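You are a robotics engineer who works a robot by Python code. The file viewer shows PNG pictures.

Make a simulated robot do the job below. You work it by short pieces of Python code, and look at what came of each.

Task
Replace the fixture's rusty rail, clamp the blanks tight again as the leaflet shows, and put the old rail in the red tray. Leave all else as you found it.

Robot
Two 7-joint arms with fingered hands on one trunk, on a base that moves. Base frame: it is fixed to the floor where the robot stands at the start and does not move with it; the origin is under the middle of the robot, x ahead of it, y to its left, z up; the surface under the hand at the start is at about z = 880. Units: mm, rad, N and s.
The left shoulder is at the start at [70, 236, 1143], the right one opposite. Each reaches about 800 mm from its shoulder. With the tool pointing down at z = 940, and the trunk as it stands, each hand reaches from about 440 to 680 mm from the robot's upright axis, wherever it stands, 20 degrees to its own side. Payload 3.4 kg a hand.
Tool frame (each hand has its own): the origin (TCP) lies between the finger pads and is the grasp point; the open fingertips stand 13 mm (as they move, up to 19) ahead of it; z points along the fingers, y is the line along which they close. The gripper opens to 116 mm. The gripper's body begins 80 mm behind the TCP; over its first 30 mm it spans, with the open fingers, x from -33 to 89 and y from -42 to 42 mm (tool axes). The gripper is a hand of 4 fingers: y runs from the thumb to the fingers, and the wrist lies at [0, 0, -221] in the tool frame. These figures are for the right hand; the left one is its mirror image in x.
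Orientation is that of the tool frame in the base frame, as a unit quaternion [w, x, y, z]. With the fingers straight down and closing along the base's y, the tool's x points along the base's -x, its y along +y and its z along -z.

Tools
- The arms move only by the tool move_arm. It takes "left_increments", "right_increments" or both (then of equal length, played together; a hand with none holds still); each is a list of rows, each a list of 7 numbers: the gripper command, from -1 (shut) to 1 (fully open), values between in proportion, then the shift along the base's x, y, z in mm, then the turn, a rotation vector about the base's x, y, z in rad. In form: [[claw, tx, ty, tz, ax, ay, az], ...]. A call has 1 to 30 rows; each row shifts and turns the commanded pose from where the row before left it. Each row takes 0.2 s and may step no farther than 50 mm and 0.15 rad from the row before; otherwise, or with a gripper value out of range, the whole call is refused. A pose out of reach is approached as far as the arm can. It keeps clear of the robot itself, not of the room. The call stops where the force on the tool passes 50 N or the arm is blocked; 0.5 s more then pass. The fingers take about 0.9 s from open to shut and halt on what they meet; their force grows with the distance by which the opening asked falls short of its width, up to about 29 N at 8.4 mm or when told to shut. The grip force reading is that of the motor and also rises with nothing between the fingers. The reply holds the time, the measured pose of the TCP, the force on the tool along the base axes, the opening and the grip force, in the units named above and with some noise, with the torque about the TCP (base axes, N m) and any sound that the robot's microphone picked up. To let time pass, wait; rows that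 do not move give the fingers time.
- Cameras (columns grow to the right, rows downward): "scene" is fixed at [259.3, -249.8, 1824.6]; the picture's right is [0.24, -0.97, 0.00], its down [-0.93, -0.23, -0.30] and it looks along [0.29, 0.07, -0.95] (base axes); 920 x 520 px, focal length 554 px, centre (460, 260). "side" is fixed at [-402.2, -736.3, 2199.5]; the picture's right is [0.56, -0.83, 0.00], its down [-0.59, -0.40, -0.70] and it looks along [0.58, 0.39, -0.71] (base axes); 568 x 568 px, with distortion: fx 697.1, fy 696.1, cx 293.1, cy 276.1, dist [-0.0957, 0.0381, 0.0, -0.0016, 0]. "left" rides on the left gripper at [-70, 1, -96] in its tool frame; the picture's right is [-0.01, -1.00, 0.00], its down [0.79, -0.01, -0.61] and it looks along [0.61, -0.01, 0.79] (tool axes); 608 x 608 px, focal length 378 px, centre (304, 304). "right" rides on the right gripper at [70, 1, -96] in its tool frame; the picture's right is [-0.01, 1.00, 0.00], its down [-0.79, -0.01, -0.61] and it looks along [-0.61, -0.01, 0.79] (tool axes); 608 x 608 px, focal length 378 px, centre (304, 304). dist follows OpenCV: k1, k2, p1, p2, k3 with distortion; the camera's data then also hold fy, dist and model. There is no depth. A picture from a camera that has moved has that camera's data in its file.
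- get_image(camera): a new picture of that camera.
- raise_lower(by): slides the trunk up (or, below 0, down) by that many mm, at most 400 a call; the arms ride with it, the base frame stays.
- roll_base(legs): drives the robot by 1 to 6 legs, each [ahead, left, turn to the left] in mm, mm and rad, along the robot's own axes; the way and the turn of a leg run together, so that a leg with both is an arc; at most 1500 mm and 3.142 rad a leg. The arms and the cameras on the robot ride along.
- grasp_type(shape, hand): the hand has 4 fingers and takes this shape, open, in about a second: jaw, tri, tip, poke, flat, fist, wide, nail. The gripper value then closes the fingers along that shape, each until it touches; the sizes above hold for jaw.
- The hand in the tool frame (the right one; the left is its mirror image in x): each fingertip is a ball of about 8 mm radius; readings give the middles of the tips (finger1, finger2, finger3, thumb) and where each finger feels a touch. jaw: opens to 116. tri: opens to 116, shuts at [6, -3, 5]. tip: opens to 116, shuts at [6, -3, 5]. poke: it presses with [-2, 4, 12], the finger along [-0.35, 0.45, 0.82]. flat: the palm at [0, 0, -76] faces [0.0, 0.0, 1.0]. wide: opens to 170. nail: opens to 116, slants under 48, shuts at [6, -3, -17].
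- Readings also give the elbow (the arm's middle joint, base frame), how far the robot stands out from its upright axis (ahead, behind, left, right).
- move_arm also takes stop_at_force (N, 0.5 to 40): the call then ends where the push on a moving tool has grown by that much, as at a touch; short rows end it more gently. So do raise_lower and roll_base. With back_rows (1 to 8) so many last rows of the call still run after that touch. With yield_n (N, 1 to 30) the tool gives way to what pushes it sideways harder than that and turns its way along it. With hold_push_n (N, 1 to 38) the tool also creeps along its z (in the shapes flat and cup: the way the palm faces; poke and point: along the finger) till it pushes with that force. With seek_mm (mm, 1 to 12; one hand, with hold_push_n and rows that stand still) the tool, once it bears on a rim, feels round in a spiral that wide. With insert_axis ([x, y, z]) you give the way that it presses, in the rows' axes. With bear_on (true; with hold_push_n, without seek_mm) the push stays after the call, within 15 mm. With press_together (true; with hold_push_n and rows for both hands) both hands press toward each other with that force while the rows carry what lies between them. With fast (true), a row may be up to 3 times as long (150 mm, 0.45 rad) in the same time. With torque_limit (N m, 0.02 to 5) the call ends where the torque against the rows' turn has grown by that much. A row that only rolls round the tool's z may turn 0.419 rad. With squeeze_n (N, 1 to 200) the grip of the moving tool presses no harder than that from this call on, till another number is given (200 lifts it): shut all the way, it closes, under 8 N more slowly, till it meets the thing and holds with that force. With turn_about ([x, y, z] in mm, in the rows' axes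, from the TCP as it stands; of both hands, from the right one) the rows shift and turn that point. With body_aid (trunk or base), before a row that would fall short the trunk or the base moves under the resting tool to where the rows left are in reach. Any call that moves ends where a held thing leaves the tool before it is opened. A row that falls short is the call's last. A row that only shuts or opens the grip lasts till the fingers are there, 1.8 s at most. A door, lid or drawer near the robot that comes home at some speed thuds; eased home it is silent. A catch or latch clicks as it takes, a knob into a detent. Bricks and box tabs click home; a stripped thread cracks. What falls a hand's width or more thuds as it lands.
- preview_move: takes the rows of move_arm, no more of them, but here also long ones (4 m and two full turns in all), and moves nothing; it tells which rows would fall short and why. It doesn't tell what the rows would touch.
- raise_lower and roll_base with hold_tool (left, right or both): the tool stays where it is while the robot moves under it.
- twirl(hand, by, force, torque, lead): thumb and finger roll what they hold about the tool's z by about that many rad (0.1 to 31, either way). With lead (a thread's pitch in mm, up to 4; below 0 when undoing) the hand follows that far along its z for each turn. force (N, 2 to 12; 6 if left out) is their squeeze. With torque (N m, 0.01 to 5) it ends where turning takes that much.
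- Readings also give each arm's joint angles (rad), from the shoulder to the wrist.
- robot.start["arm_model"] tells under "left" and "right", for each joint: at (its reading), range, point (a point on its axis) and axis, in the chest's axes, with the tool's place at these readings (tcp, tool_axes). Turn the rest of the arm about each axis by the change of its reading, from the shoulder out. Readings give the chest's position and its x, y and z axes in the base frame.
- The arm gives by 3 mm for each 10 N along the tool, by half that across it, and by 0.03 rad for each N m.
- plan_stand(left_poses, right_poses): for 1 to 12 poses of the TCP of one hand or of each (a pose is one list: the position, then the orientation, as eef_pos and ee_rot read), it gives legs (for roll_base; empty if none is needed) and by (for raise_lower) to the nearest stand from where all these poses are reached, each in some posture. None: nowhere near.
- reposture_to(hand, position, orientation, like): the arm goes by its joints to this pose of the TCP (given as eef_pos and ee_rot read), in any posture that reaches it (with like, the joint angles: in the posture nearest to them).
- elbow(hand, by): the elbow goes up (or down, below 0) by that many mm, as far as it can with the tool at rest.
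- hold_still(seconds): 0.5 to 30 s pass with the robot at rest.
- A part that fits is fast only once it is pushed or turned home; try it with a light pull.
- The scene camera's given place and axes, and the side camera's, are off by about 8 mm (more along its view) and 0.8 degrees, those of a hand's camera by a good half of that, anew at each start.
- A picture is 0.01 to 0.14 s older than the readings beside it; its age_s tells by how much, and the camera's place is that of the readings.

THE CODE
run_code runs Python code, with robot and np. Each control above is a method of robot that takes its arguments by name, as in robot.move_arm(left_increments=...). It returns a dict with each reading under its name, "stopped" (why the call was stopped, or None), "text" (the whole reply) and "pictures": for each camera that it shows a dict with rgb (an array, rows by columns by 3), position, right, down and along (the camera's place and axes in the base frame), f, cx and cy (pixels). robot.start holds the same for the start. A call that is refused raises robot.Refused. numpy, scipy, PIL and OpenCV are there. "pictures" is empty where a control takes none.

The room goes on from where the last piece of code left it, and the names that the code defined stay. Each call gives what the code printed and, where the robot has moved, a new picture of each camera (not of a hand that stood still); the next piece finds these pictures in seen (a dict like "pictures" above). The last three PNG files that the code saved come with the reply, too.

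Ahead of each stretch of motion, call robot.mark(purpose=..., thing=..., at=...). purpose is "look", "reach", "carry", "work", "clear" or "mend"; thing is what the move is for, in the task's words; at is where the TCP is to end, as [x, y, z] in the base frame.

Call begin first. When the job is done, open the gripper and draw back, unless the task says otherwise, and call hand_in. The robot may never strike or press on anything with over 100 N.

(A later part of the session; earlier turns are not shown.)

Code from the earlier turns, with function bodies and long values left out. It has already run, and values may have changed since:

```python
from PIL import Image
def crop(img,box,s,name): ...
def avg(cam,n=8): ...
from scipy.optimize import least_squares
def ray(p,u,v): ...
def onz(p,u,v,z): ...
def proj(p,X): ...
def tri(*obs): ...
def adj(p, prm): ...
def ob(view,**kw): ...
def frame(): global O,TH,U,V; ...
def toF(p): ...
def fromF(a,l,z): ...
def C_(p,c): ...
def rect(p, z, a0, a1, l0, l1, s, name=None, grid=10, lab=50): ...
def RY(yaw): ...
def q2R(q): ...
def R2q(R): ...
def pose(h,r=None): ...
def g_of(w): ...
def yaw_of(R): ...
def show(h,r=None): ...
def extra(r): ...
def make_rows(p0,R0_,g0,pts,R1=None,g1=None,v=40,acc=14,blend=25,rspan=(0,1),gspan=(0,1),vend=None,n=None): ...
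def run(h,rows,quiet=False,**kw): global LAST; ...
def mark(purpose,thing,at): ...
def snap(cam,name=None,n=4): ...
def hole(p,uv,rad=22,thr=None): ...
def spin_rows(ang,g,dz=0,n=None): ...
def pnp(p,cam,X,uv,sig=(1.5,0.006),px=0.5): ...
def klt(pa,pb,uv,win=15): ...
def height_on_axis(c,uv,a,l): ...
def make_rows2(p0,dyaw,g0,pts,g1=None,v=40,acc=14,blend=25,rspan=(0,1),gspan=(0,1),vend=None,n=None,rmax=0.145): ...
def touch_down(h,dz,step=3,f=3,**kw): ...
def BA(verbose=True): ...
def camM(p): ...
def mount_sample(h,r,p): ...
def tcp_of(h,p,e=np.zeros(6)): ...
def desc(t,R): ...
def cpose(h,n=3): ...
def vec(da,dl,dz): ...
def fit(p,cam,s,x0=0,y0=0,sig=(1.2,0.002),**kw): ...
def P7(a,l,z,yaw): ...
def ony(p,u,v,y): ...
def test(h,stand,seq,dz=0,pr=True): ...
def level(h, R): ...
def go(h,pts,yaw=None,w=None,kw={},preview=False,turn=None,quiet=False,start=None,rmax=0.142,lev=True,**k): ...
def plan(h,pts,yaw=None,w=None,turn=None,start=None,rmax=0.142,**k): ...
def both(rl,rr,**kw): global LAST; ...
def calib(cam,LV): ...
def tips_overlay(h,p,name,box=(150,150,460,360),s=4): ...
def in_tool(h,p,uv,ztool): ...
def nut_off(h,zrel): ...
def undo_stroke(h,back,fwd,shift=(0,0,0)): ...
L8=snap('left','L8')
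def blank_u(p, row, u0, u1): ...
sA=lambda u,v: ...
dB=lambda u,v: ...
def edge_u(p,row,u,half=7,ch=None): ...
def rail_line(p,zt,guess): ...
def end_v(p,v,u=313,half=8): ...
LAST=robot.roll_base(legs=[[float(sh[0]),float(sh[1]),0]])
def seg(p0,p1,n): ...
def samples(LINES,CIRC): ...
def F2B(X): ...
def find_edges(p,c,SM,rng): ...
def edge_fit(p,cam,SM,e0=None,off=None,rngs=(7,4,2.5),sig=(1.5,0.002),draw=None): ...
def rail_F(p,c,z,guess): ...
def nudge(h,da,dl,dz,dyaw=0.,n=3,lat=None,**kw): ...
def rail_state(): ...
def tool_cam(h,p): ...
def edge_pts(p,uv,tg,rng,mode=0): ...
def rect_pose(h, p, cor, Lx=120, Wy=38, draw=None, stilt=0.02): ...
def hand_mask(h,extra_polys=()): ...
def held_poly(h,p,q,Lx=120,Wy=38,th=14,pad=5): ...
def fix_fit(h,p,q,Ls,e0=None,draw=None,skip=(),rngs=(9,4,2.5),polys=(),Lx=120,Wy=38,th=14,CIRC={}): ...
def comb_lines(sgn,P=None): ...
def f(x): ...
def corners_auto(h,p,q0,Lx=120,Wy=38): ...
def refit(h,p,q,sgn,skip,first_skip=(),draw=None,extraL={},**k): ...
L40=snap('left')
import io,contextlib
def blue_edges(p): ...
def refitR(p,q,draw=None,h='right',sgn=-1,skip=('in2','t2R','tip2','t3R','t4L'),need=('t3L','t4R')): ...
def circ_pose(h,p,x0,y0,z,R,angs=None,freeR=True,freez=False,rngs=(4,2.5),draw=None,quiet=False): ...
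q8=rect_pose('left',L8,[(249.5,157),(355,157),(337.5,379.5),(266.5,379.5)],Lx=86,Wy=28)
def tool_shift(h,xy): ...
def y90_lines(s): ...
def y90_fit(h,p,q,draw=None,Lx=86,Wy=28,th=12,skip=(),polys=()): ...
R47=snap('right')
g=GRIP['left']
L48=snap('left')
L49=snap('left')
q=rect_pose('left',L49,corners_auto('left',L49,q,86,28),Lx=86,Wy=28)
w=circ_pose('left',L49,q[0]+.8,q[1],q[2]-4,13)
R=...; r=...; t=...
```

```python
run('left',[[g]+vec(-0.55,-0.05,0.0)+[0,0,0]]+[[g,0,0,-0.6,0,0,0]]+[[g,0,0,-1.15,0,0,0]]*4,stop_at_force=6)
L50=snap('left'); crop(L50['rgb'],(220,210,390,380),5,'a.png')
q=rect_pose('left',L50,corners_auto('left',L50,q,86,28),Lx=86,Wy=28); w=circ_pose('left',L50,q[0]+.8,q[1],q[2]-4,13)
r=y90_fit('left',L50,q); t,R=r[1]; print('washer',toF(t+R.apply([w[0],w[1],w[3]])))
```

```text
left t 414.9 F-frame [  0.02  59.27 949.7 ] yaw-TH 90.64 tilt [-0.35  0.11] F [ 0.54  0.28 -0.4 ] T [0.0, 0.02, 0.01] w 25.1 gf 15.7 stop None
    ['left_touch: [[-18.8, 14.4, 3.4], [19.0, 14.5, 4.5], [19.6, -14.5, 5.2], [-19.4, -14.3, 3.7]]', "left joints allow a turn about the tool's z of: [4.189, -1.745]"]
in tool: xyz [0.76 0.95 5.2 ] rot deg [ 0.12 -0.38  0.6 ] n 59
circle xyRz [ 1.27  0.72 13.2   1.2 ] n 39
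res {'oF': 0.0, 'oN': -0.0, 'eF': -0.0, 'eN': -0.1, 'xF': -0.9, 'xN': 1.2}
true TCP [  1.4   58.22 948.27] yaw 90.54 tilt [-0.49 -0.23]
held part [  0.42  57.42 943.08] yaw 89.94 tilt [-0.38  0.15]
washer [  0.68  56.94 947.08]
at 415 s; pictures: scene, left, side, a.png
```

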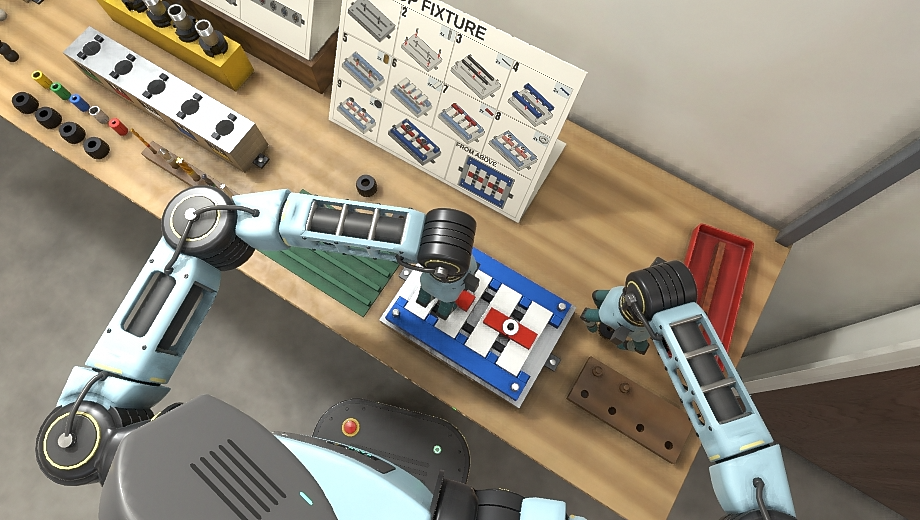

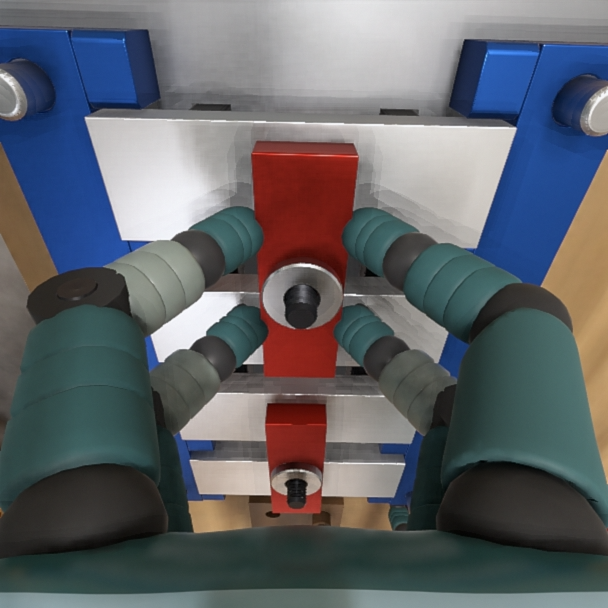

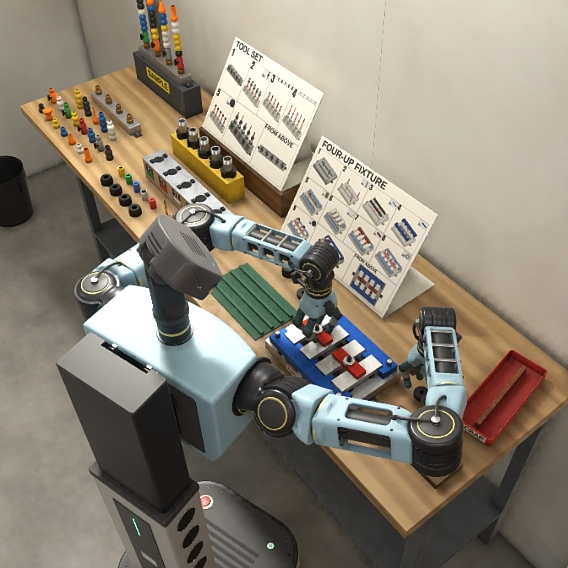

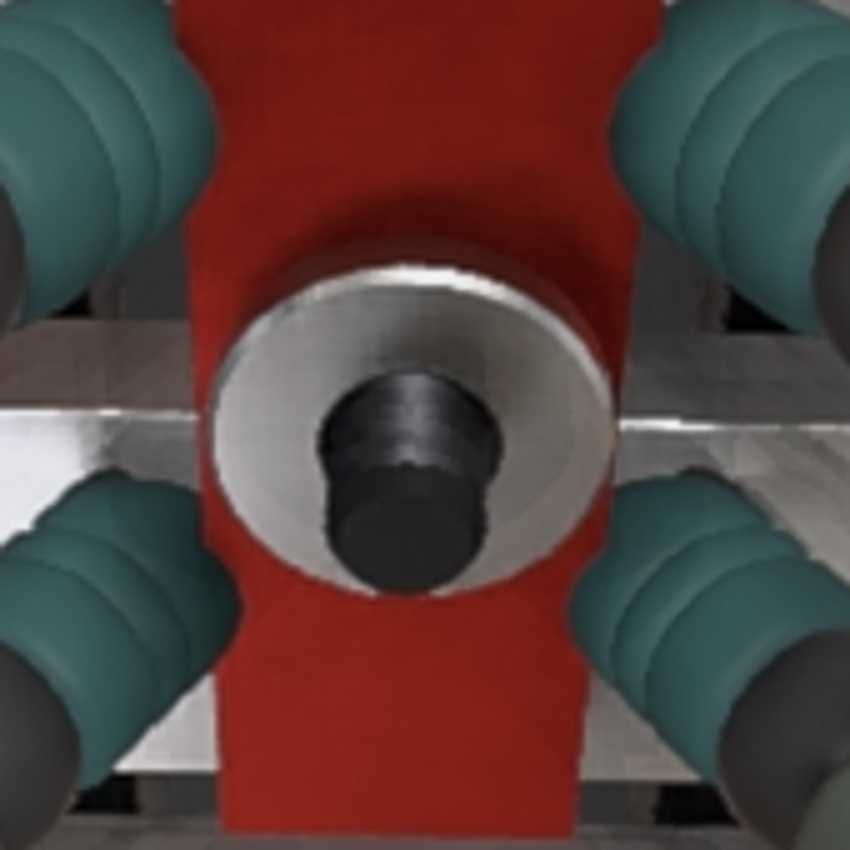

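```python
mark('clear','strap',(0,58,985))
run('left',[[g_of(37),0,0,0.8,0,0,0]],quiet=True); print(LAST.get('left_touch'))
mark('reach','nut',(78.5,210,894.5))
t0,R0_=cpose('left'); f0=toF(t0)
go('left',[(f0[0],f0[1],992),(78.5,210,992),(78.5,210,922)],yaw=np.pi/2,w=36,blend=[14,35],rspan=(0.17,0.85),gspan=(0.3,0.8),vend=9,start=(t0,R0_))
L51=snap('left'); crop(L51['rgb'],(180,130,430,380),4,'a.png')
```

```text
None
left t 419.0 F-frame [ 77.72 207.78 923.3 ] yaw-TH 90.13 tilt [-0.19  0.13] F [-0.28 -0.09  0.  ] T [0.0, 0.01, -0.02] w 35.5 gf 0.0 stop None
    ["left joints allow a turn about the tool's z of: [3.665, -2.269]"]
   by camera: [ 77.13 208.48 923.34] yaw 89.94 tilt [-0.07  0.13]
at 419 s; pictures: scene, left, side, a.png
```

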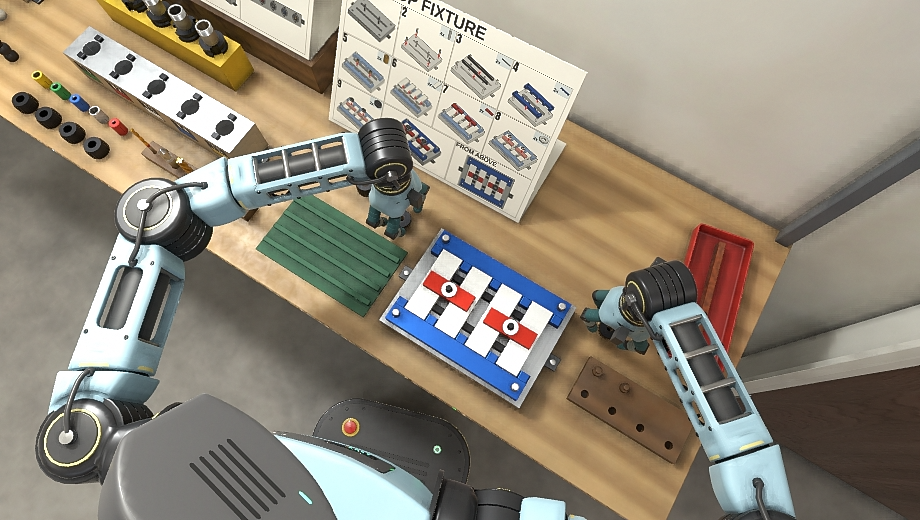

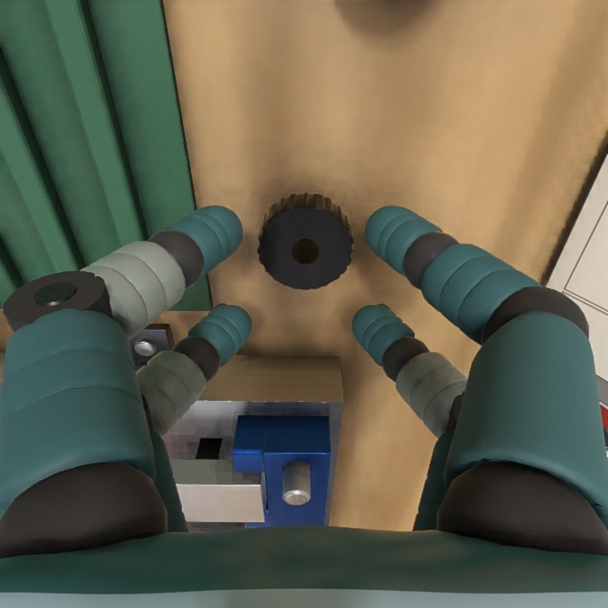

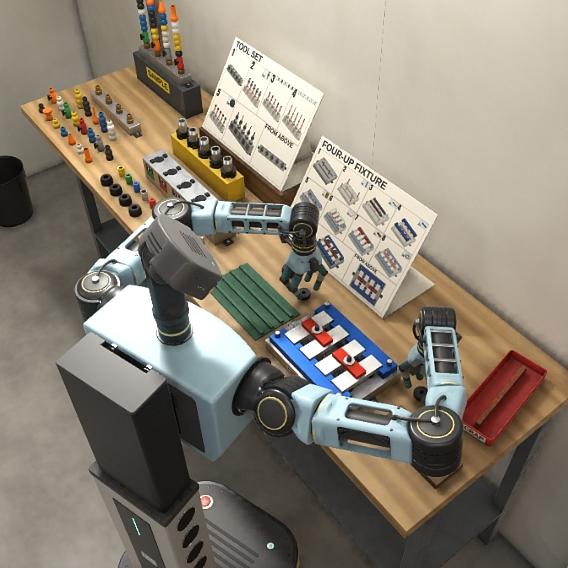

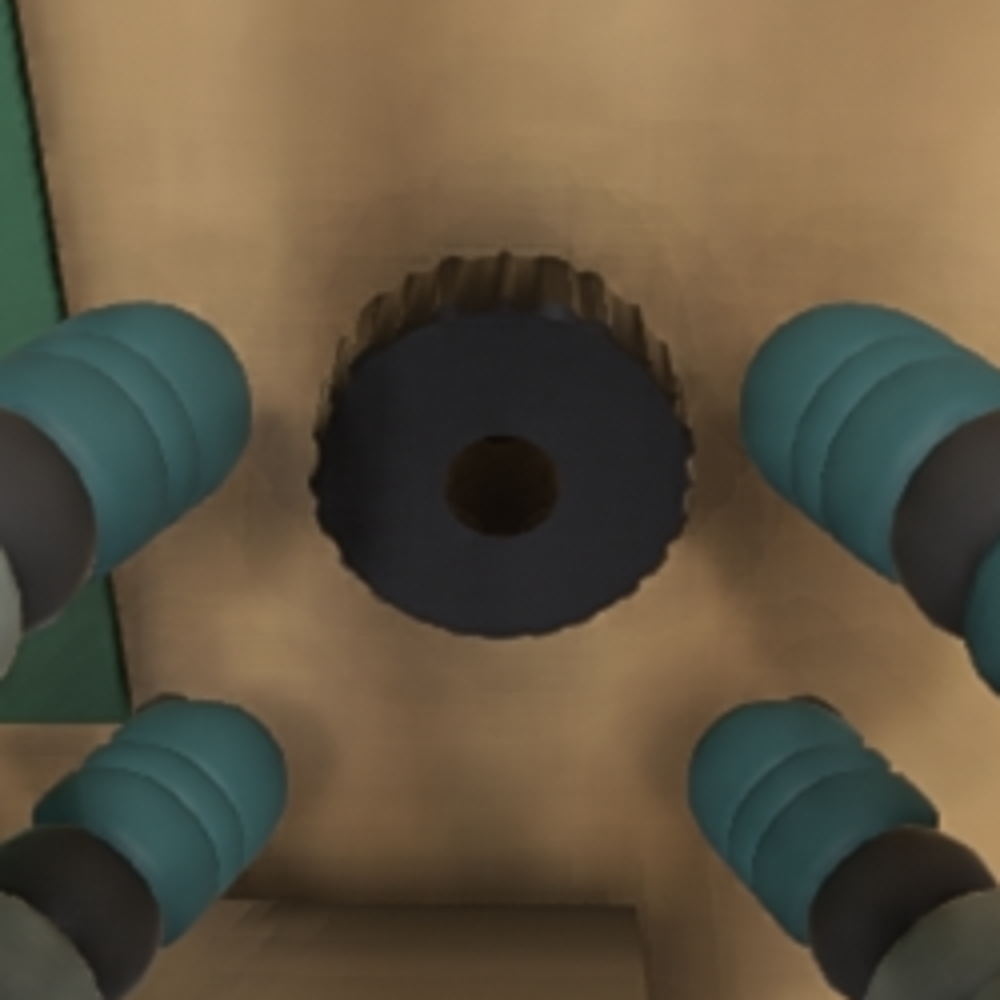

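```python
R48=snap('right'); 
hl=(180+502/4,130+486/4); hr=(190+506/4,130+486/4)
for h,p,uv,z,ref in(('left',L51,hl,25.3,(303,303)),('right',R48,hr,22.2,(314.5,298))):
    x=in_tool(h,p,uv,z); print(h,x,'ref',in_tool(h,p,ref,-4))
    c1=circ_pose(h,p,x[0],x[1],z,5.1,rngs=(2.5,2))
    a0=0 if h=='left' else np.pi
    c2=circ_pose(h,p,x[0],x[1],z,17.3,angs=a0+np.linspace(-1.75,1.75,50),rngs=(4,3))
```

```text
left [-2.38 -0.3  25.3 ] ref [-0.75  0.46 -4.  ]
circle xyRz [-2.24 -0.3   5.21 25.3 ] n 40
circle xyRz [-2.35 -0.29 17.1  25.3 ] n 50
right [ 2.02  0.78 22.2 ] ref [ 0.63 -0.46 -4.  ]
circle xyRz [ 1.45  0.52  5.19 22.2 ] n 40
circle xyRz [ 1.98  0.52 17.38 22.2 ] n 50
at 419 s; pictures: none, as the robot has not moved
```

```python
p_,R_=pose('left',LAST); d=R_.apply([-2.3+0.6,-0.3-0.46,25.6+3.5]); print(d@V,d@U,d[2])
nudge('left',d@V,d@U,d[2],n=5,lat=3,stop_at_force=4)
L52=snap('left'); crop(L52['rgb'],(180,180,430,430),4,'a.png')
```

```text
0.6616525603961431 1.7699252431191141 -29.09823328869111
left t 420.7 F-frame [ 77.79 210.12 894.5 ] yaw-TH 90.13 tilt [-0.19  0.13] F [-0.16 -0.16 -0.5 ] T [0.01, -0.02, 0.01] w 35.5 gf 0.0 stop None
    ["left joints allow a turn about the tool's z of: [3.665, -2.269]"]
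at 421 s; pictures: scene, left, side, a.png
```

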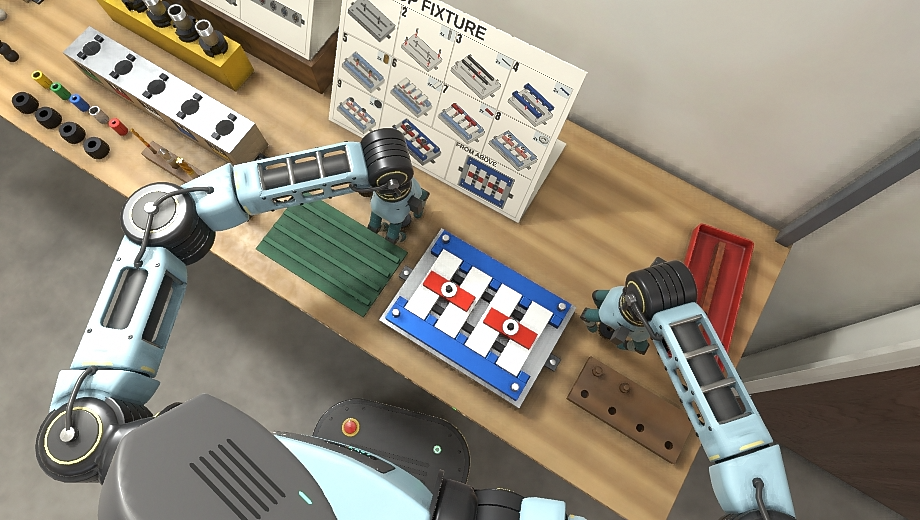

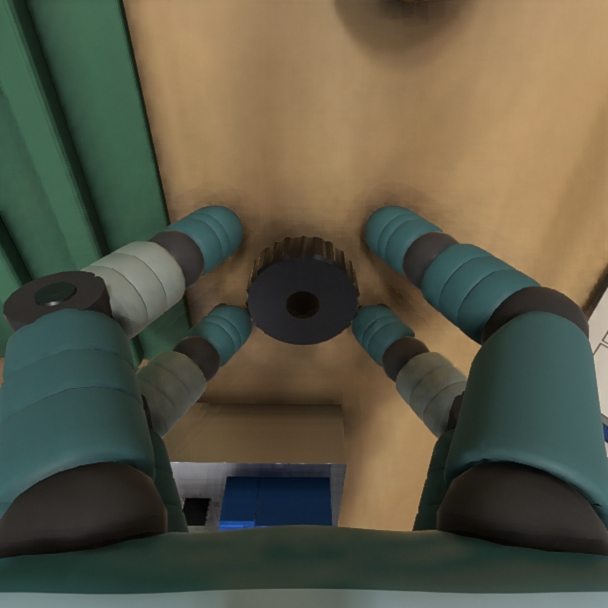

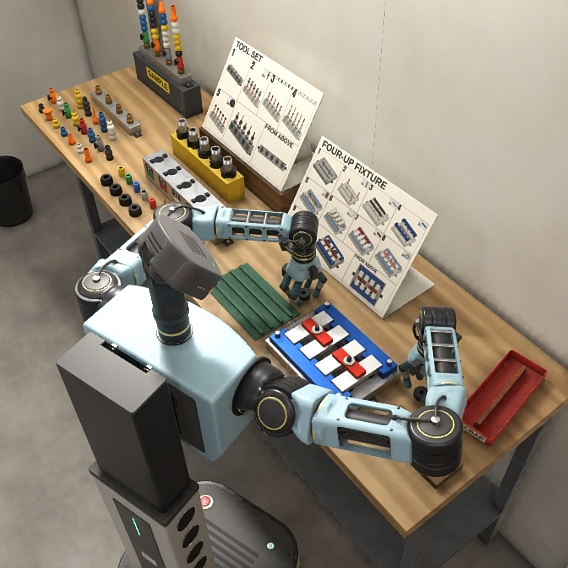

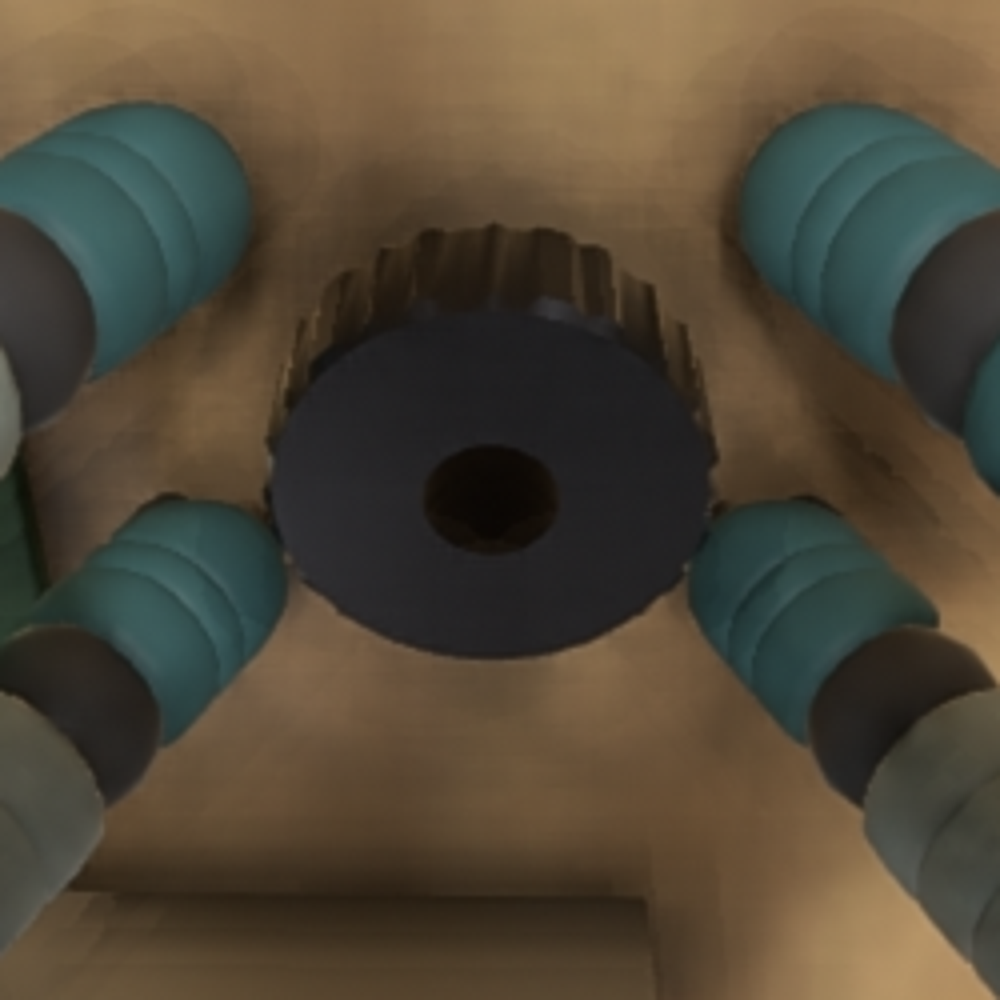

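```python
run('left',[[-1,0,0,0,0,0,0]],squeeze_n=12)
def nut_pose(h,p,x0=None,z=-3.5):
    x0=x0 if x0 is not None else ((-0.3,0.4) if h=='left' else (0.5,-0.4))
    c1=circ_pose(h,p,x0[0],x0[1],z,5.2,rngs=(5,2.5),quiet=True)
    a0=0 if h=='left' else np.pi
    c2=circ_pose(h,p,c1[0],c1[1],z,17.2,angs=a0+np.linspace(-.6,.6,20),freeR=False,rngs=(4,3),quiet=True)
    print('nut hole',c1,'rim',c2[:2],'px',proj(tool_cam(h,p),np.array([[c1[0],c1[1],z]]))); return c1
L53=snap('left'); crop(L53['rgb'],(180,180,430,430),4,'a.png'); n1=nut_pose('left',L53)
```

```text
left t 421.8 F-frame [ 77.85 209.93 894.9 ] yaw-TH 90.13 tilt [-0.03  0.16] F [-0.   -0.95  0.6 ] T [-0.04, -0.04, 0.0] w 9.7 gf 8.3 stop None
    ['left_mean force: [0.15, -0.1, 0.62]', 'left_touch: [[-13.7, 11.3, 4.7], [13.0, 11.2, 4.9], [16.3, -12.9, 9.1], [-14.8, -9.0, 4.4]]', 'right_mean force: [0.05, 0.01, 0.11]', "left joints allow a turn about the tool's z of: [3.665, -2.269]"]
nut hole [-0.26  1.31  5.25 -3.5 ] rim [-0.59  1.35] px [300.26 303.26]
at 422 s; pictures: scene, left, side, a.png
```

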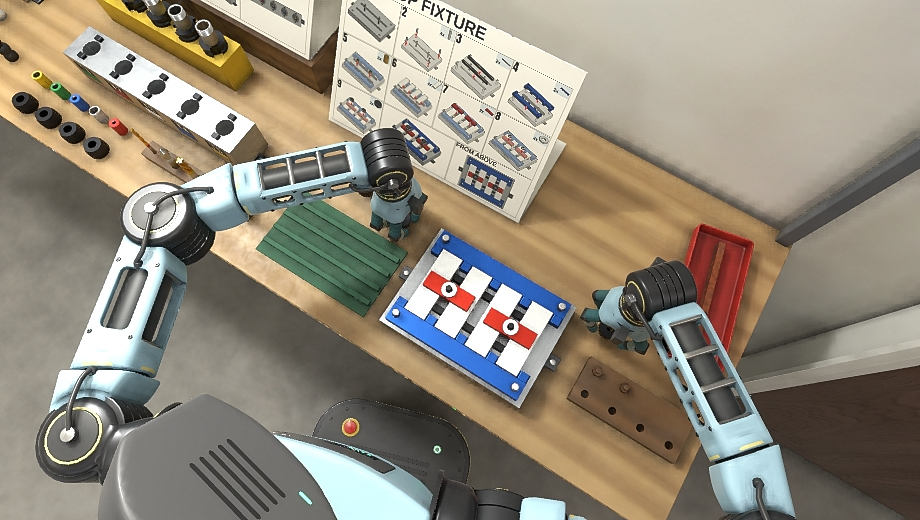

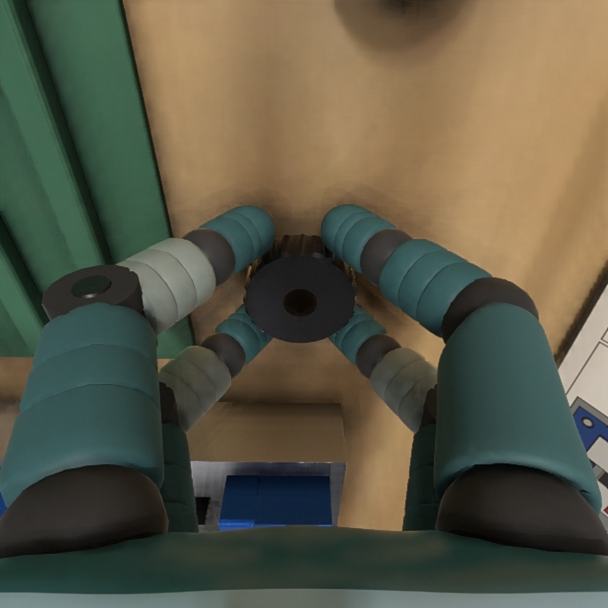

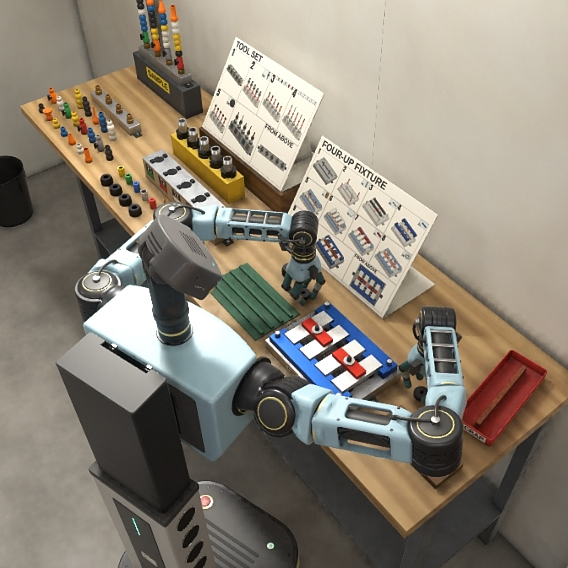

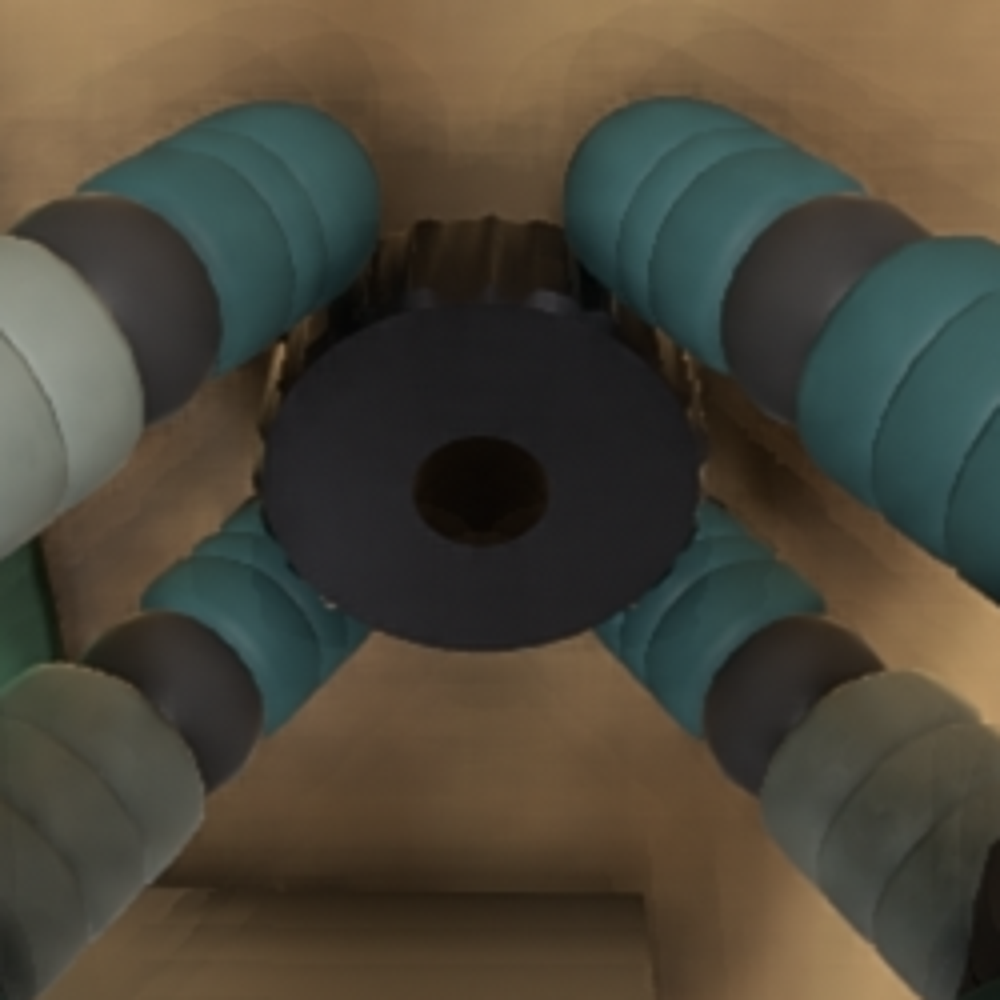

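```python
mark('carry','nut',(-0.15,58,972))
t0,R0_=cpose('left'); f0=toF(t0); d=R0_.apply([n1[0],n1[1],0])
ta,tl=0.2-d@V-0.8,57.7-d@U+0.5
go('left',[(f0[0],f0[1],1000),(ta,tl,1000),(ta,tl,985)],yaw=np.pi/2,blend=[40,12],v=36,acc=10,vend=6,start=(t0,R0_))
L54=snap('left'); crop(L54['rgb'],(0,0,608,520),2.5,'b.png'); n1=nut_pose('left',L54,n1[:2])
def nut_fit(h,p,n,s):
    pb=blue_edges(p); pb['rgb']=pb['rgb'].astype(np.uint8); qn=np.r_[n[0],n[1],n[3],0,0,0]
    with contextlib.redirect_stdout(io.StringIO()): r=fix_fit(h,pb,qn,y90_lines(s),rngs=(14,8,5),Lx=36,Wy=36,th=21)
    return fix_fit(h,pb,qn,y90_lines(s),e0=r[0],rngs=(4,3,2.5),Lx=36,Wy=36,th=21)
r=nut_fit('left',L54,n1,1)
```

```text
left t 424.8 F-frame [ -1.81  59.72 984.7 ] yaw-TH 90.13 tilt [-0.19  0.13] F [-0.03  0.73 -2.1 ] T [0.02, 0.02, 0.0] w 11.0 gf 12.0 stop None
    ['left_touch: [[-13.5, 10.4, 4.2], [15.3, 11.6, 4.1], [15.4, -10.0, 4.6], [-14.8, -6.8, 3.0]]', "left joints allow a turn about the tool's z of: [4.189, -1.745]"]
   by camera: [ -1.74  57.79 983.81] yaw 90.00 tilt [-0.18  0.16]
nut hole [ 0.93  1.52  5.29 -3.5 ] rim [0.68 1.59] px [299.57 306.28]
res {'oF': 0.0, 'oN': -0.1, 'eF': -0.1, 'eN': -0.1, 'xF': -0.9, 'xN': 1.3}
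true TCP [ -0.06  57.66 983.3 ] yaw 89.99 tilt [-0.38 -0.13]
held part [ -1.55  56.74 986.81] yaw 89.99 tilt [-0.38 -0.13]
at 425 s; pictures: scene, left, side, b.png
```

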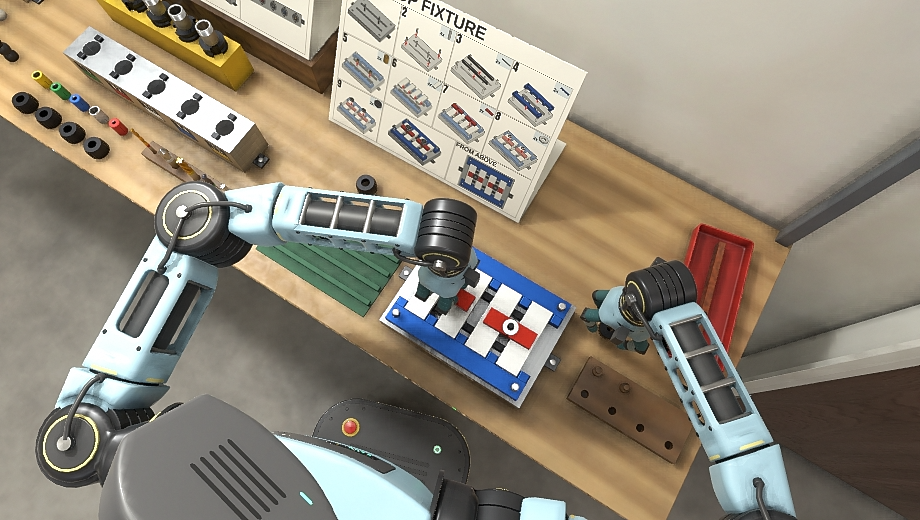

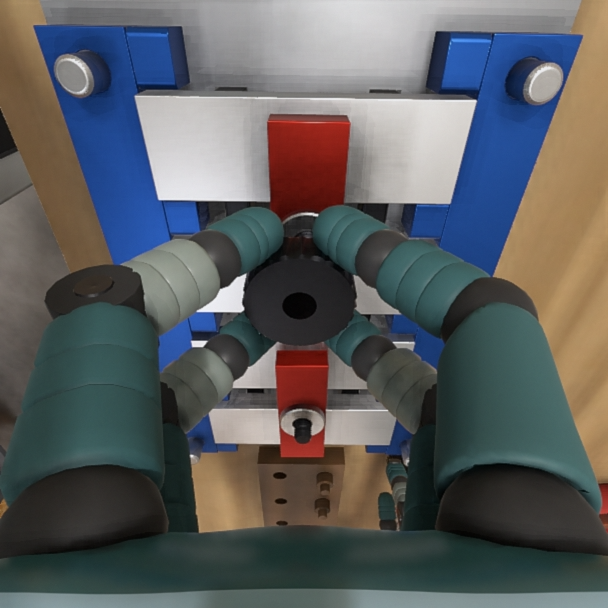

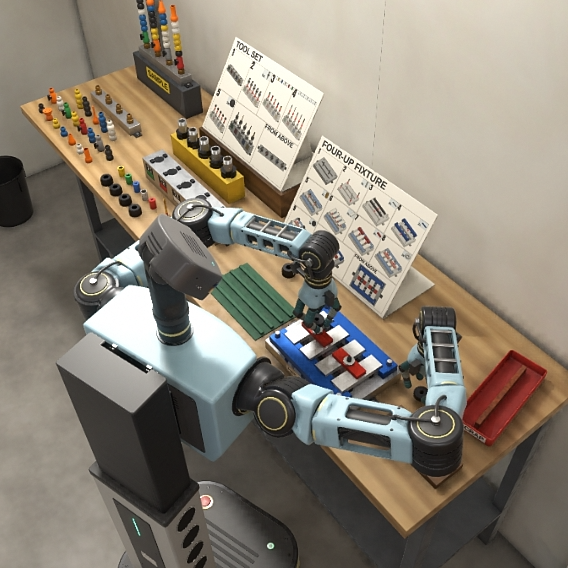

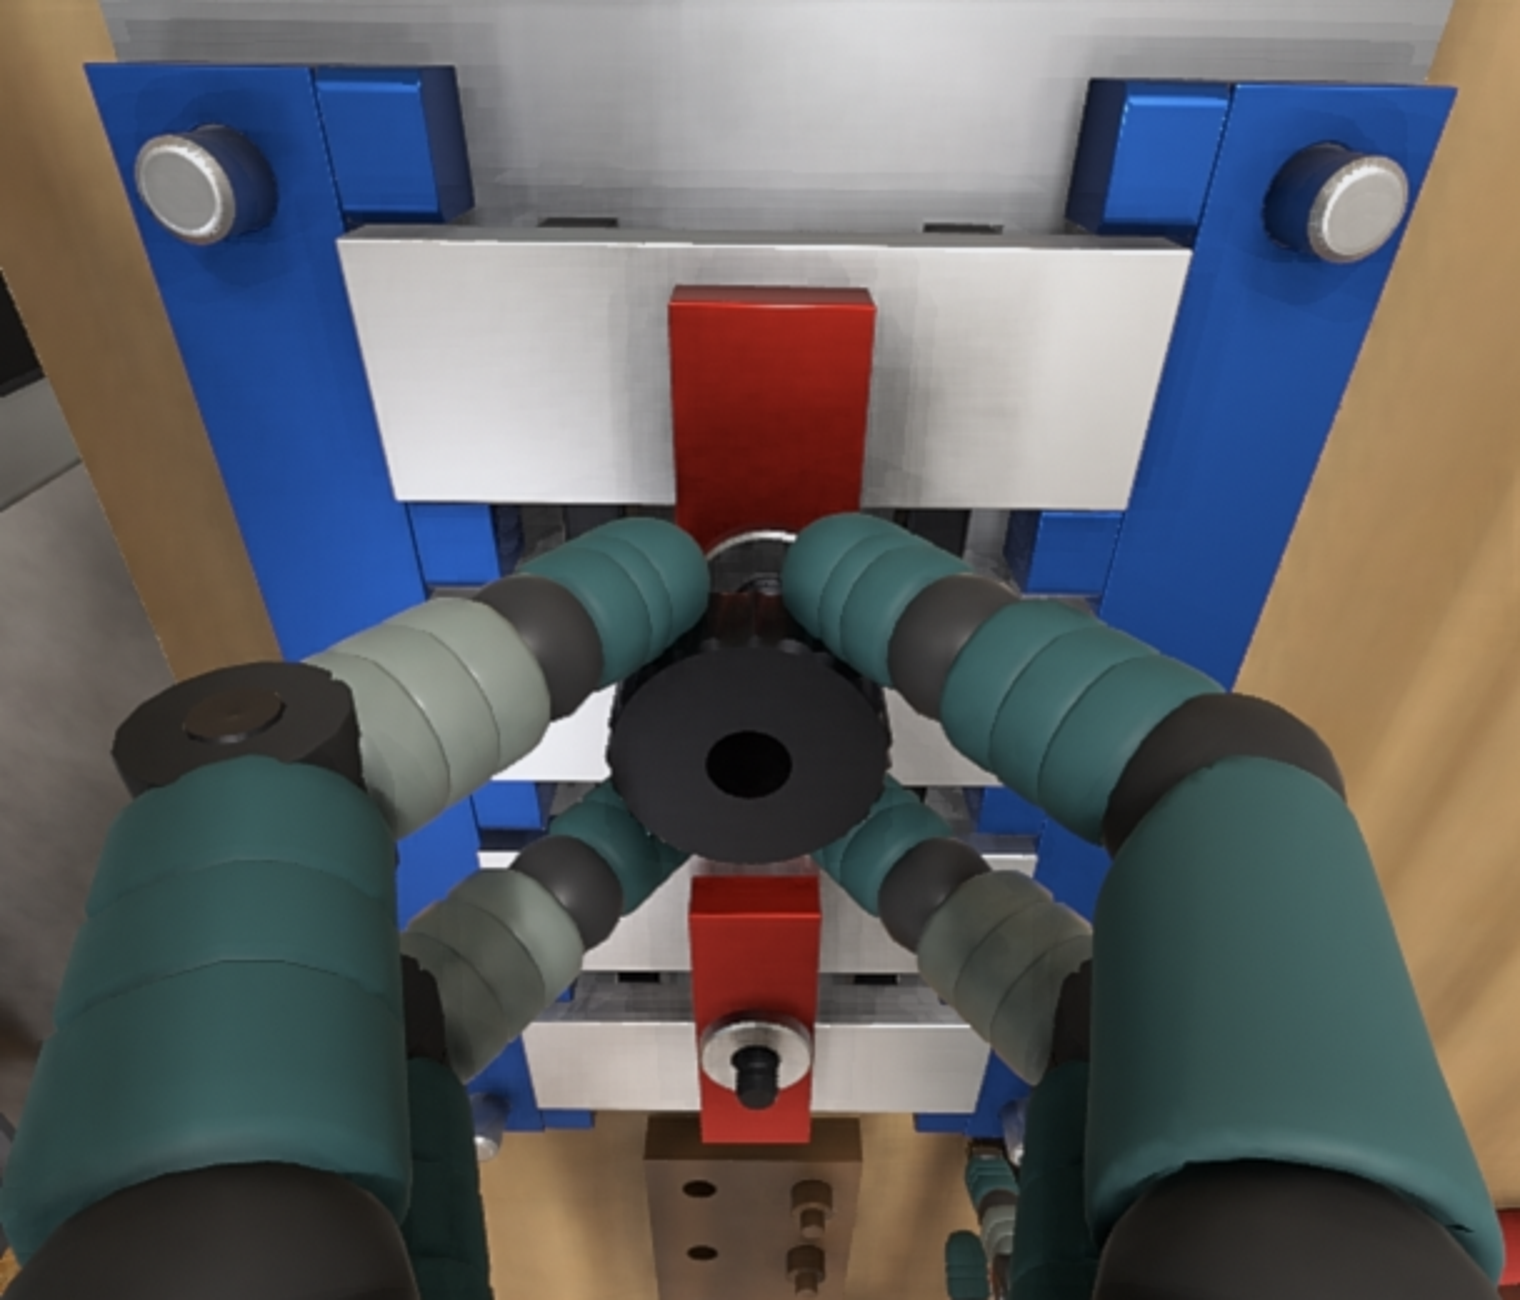

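```python
crop(L54['rgb'],(230,220,370,360),7,'a.png'); 
im=np.hstack([np.clip(np.sqrt(p['rgb'][220:360,230:370]/255.)*400,0,255).astype(np.uint8) for p in(L52,L53,L54)]); Image.fromarray(im).resize((1680,560),Image.BICUBIC).save('b.png')
def nut_top(h,p,x0,z0=-3.5,R=16.9,rh=5.25):
    c=tool_cam(h,p); a0=0 if h=='left' else np.pi
    ang=np.r_[np.linspace(0,2*np.pi,30,endpoint=False),a0+np.linspace(-1.9,1.9,60)]; rad=np.r_[[rh]*30,[R]*60]
    P=lambda x,t,r: np.stack([x[0]+r*np.cos(t),x[1]+r*np.sin(t),x[2]+0*t],1); x=np.r_[x0[:2],z0]
    for rng in(3,2.5):
        uv=proj(c,P(x,ang,rad)); E=edge_pts(p,uv,proj(c,P(x,ang+.01,rad))-uv,rng); ix=[e[0] for e in E]; m=np.array([e[1] for e in E]); n=np.array([e[2] for e in E])
        def f(x):
            r=((proj(c,P(x,ang[ix],rad[ix]))-m)*n).sum(1)/.7; return np.sign(r)*np.sqrt(np.log1p(r*r)+1e-14)
        x=least_squares(f,x).x
    print('nut top',x,len(ix)); return x
for p,x0 in((L52,(0.4,0.5)),(L53,(-.26,1.3)),(L54,(.9,1.5))): nut_top('left',p,x0,R=17.2)
```

```text
nut top [ 0.86  0.51 -2.98] 86
nut top [ 0.08  1.37 -2.92] 87
nut top [ 0.02  1.54 -4.45] 88
at 425 s; pictures: a.png, b.png
```

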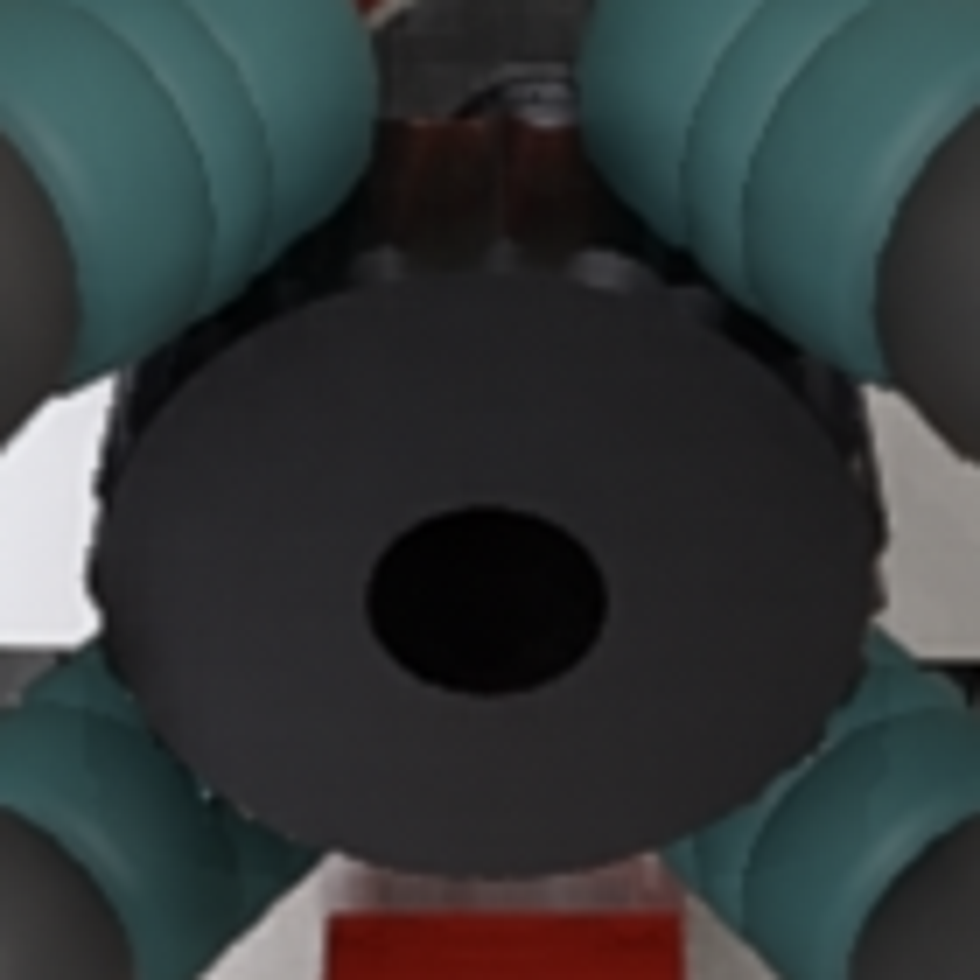

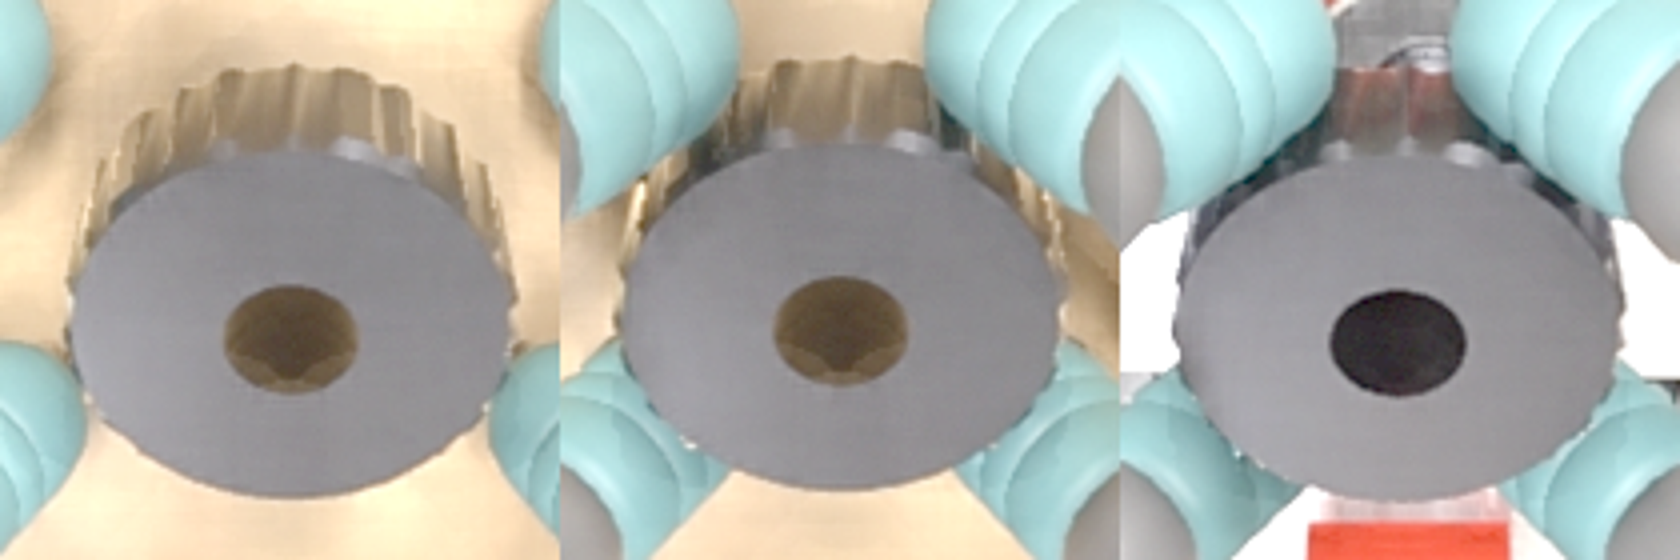

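```python
nudge('left',1.9,0.25,-6.3,n=3,stop_at_force=3)
L55=snap('left'); x=nut_top('left',L55,(0.1,1.5),-4.3,R=17.2); r=nut_fit('left',L55,[x[0],x[1],0,x[2]],1)
```

```text
left t 425.9 F-frame [  1.82  59.55 977.2 ] yaw-TH 90.13 tilt [-0.19  0.13] F [ 0.44 -1.01 -2.3 ] T [-0.02, -0.02, -0.02] w 11.0 gf 11.7 stop None
    ['left_touch: [[-14.3, 10.6, 4.4], [14.5, 11.4, 4.0], [14.5, -9.5, 5.8], [-14.6, -6.6, 4.3]]', "left joints allow a turn about the tool's z of: [4.189, -1.745]"]
nut top [ 0.03  1.55 -4.43] 88
res {'oF': 0.1, 'oN': -0.1, 'eF': -0.0, 'eN': -0.0, 'xF': -0.4, 'xN': 0.6}
true TCP [  2.92  58.44 976.98] yaw 90.01 tilt [-0.34 -0.23]
held part [  1.39  58.42 981.42] yaw 90.01 tilt [-0.34 -0.23]
at 426 s; pictures: scene, left, side
```

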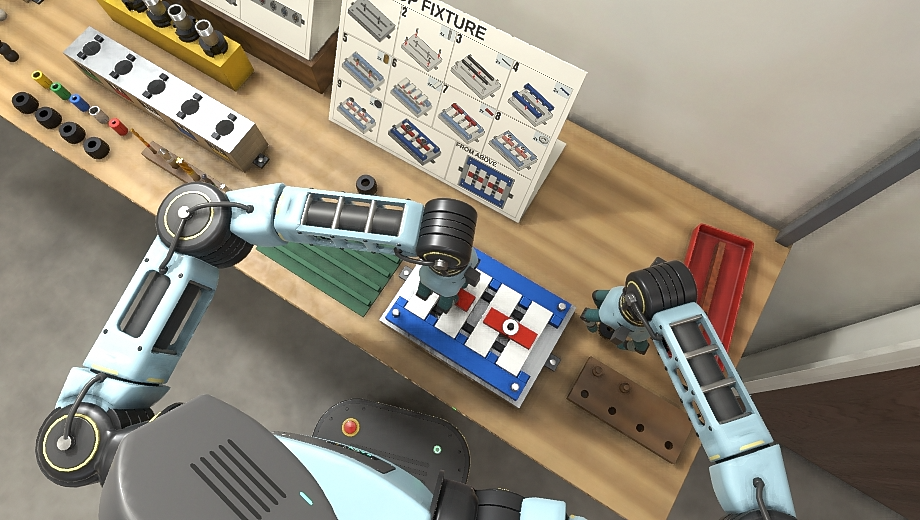

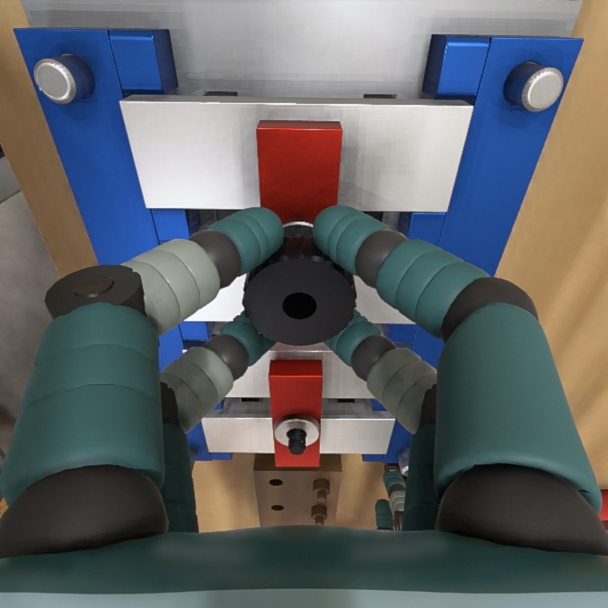

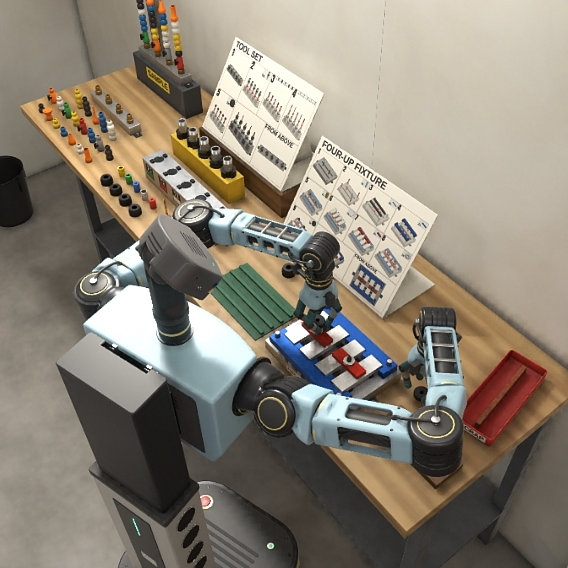

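```python
g=-1.
run('left',[[g]+vec(-1.0,-0.6,-0.3)+[0,0,0]]+[[g,0,0,-1.0,0,0,0]]+[[g,0,0,-1.6,0,0,0]]*5,stop_at_force=3.5)
L56=snap('left'); x=nut_top('left',L56,x,x[2],R=17.2); r=nut_fit('left',L56,[x[0],x[1],0,x[2]],1)
```

```text
left t 428.0 F-frame [  0.75  58.99 970.5 ] yaw-TH 90.13 tilt [-0.19  0.13] F [-0.21  1.61 -1.7 ] T [-0.03, 0.05, -0.03] w 10.9 gf 11.7 stop stopped in row 7 (left hand): the force on the tool changed by as much as was asked; the commanded pose now lies on the row's line, as far along as the tool got
    ['left_touch: [[-13.8, 10.8, 3.7], [14.5, 11.1, 4.4], [14.2, -9.5, 4.1], [-15.2, -7.0, 3.9]]', "left joints allow a turn about the tool's z of: [4.189, -1.745]", "stopped in row 7 (left hand): the force on the tool changed by as much as was asked; the commanded pose now lies on the row's line, as far along as the tool got"]
nut top [-0.44  1.64 -4.86] 89
res {'oF': 0.1, 'oN': -0.1, 'eF': -0.1, 'eN': -0.1, 'xF': -1.0, 'xN': 0.6}
true TCP [  1.88  58.44 970.21] yaw 89.97 tilt [-0.15 -0.3 ]
held part [  0.25  58.91 975.07] yaw 89.97 tilt [-0.15 -0.3 ]
at 428 s; pictures: scene, left, side
```

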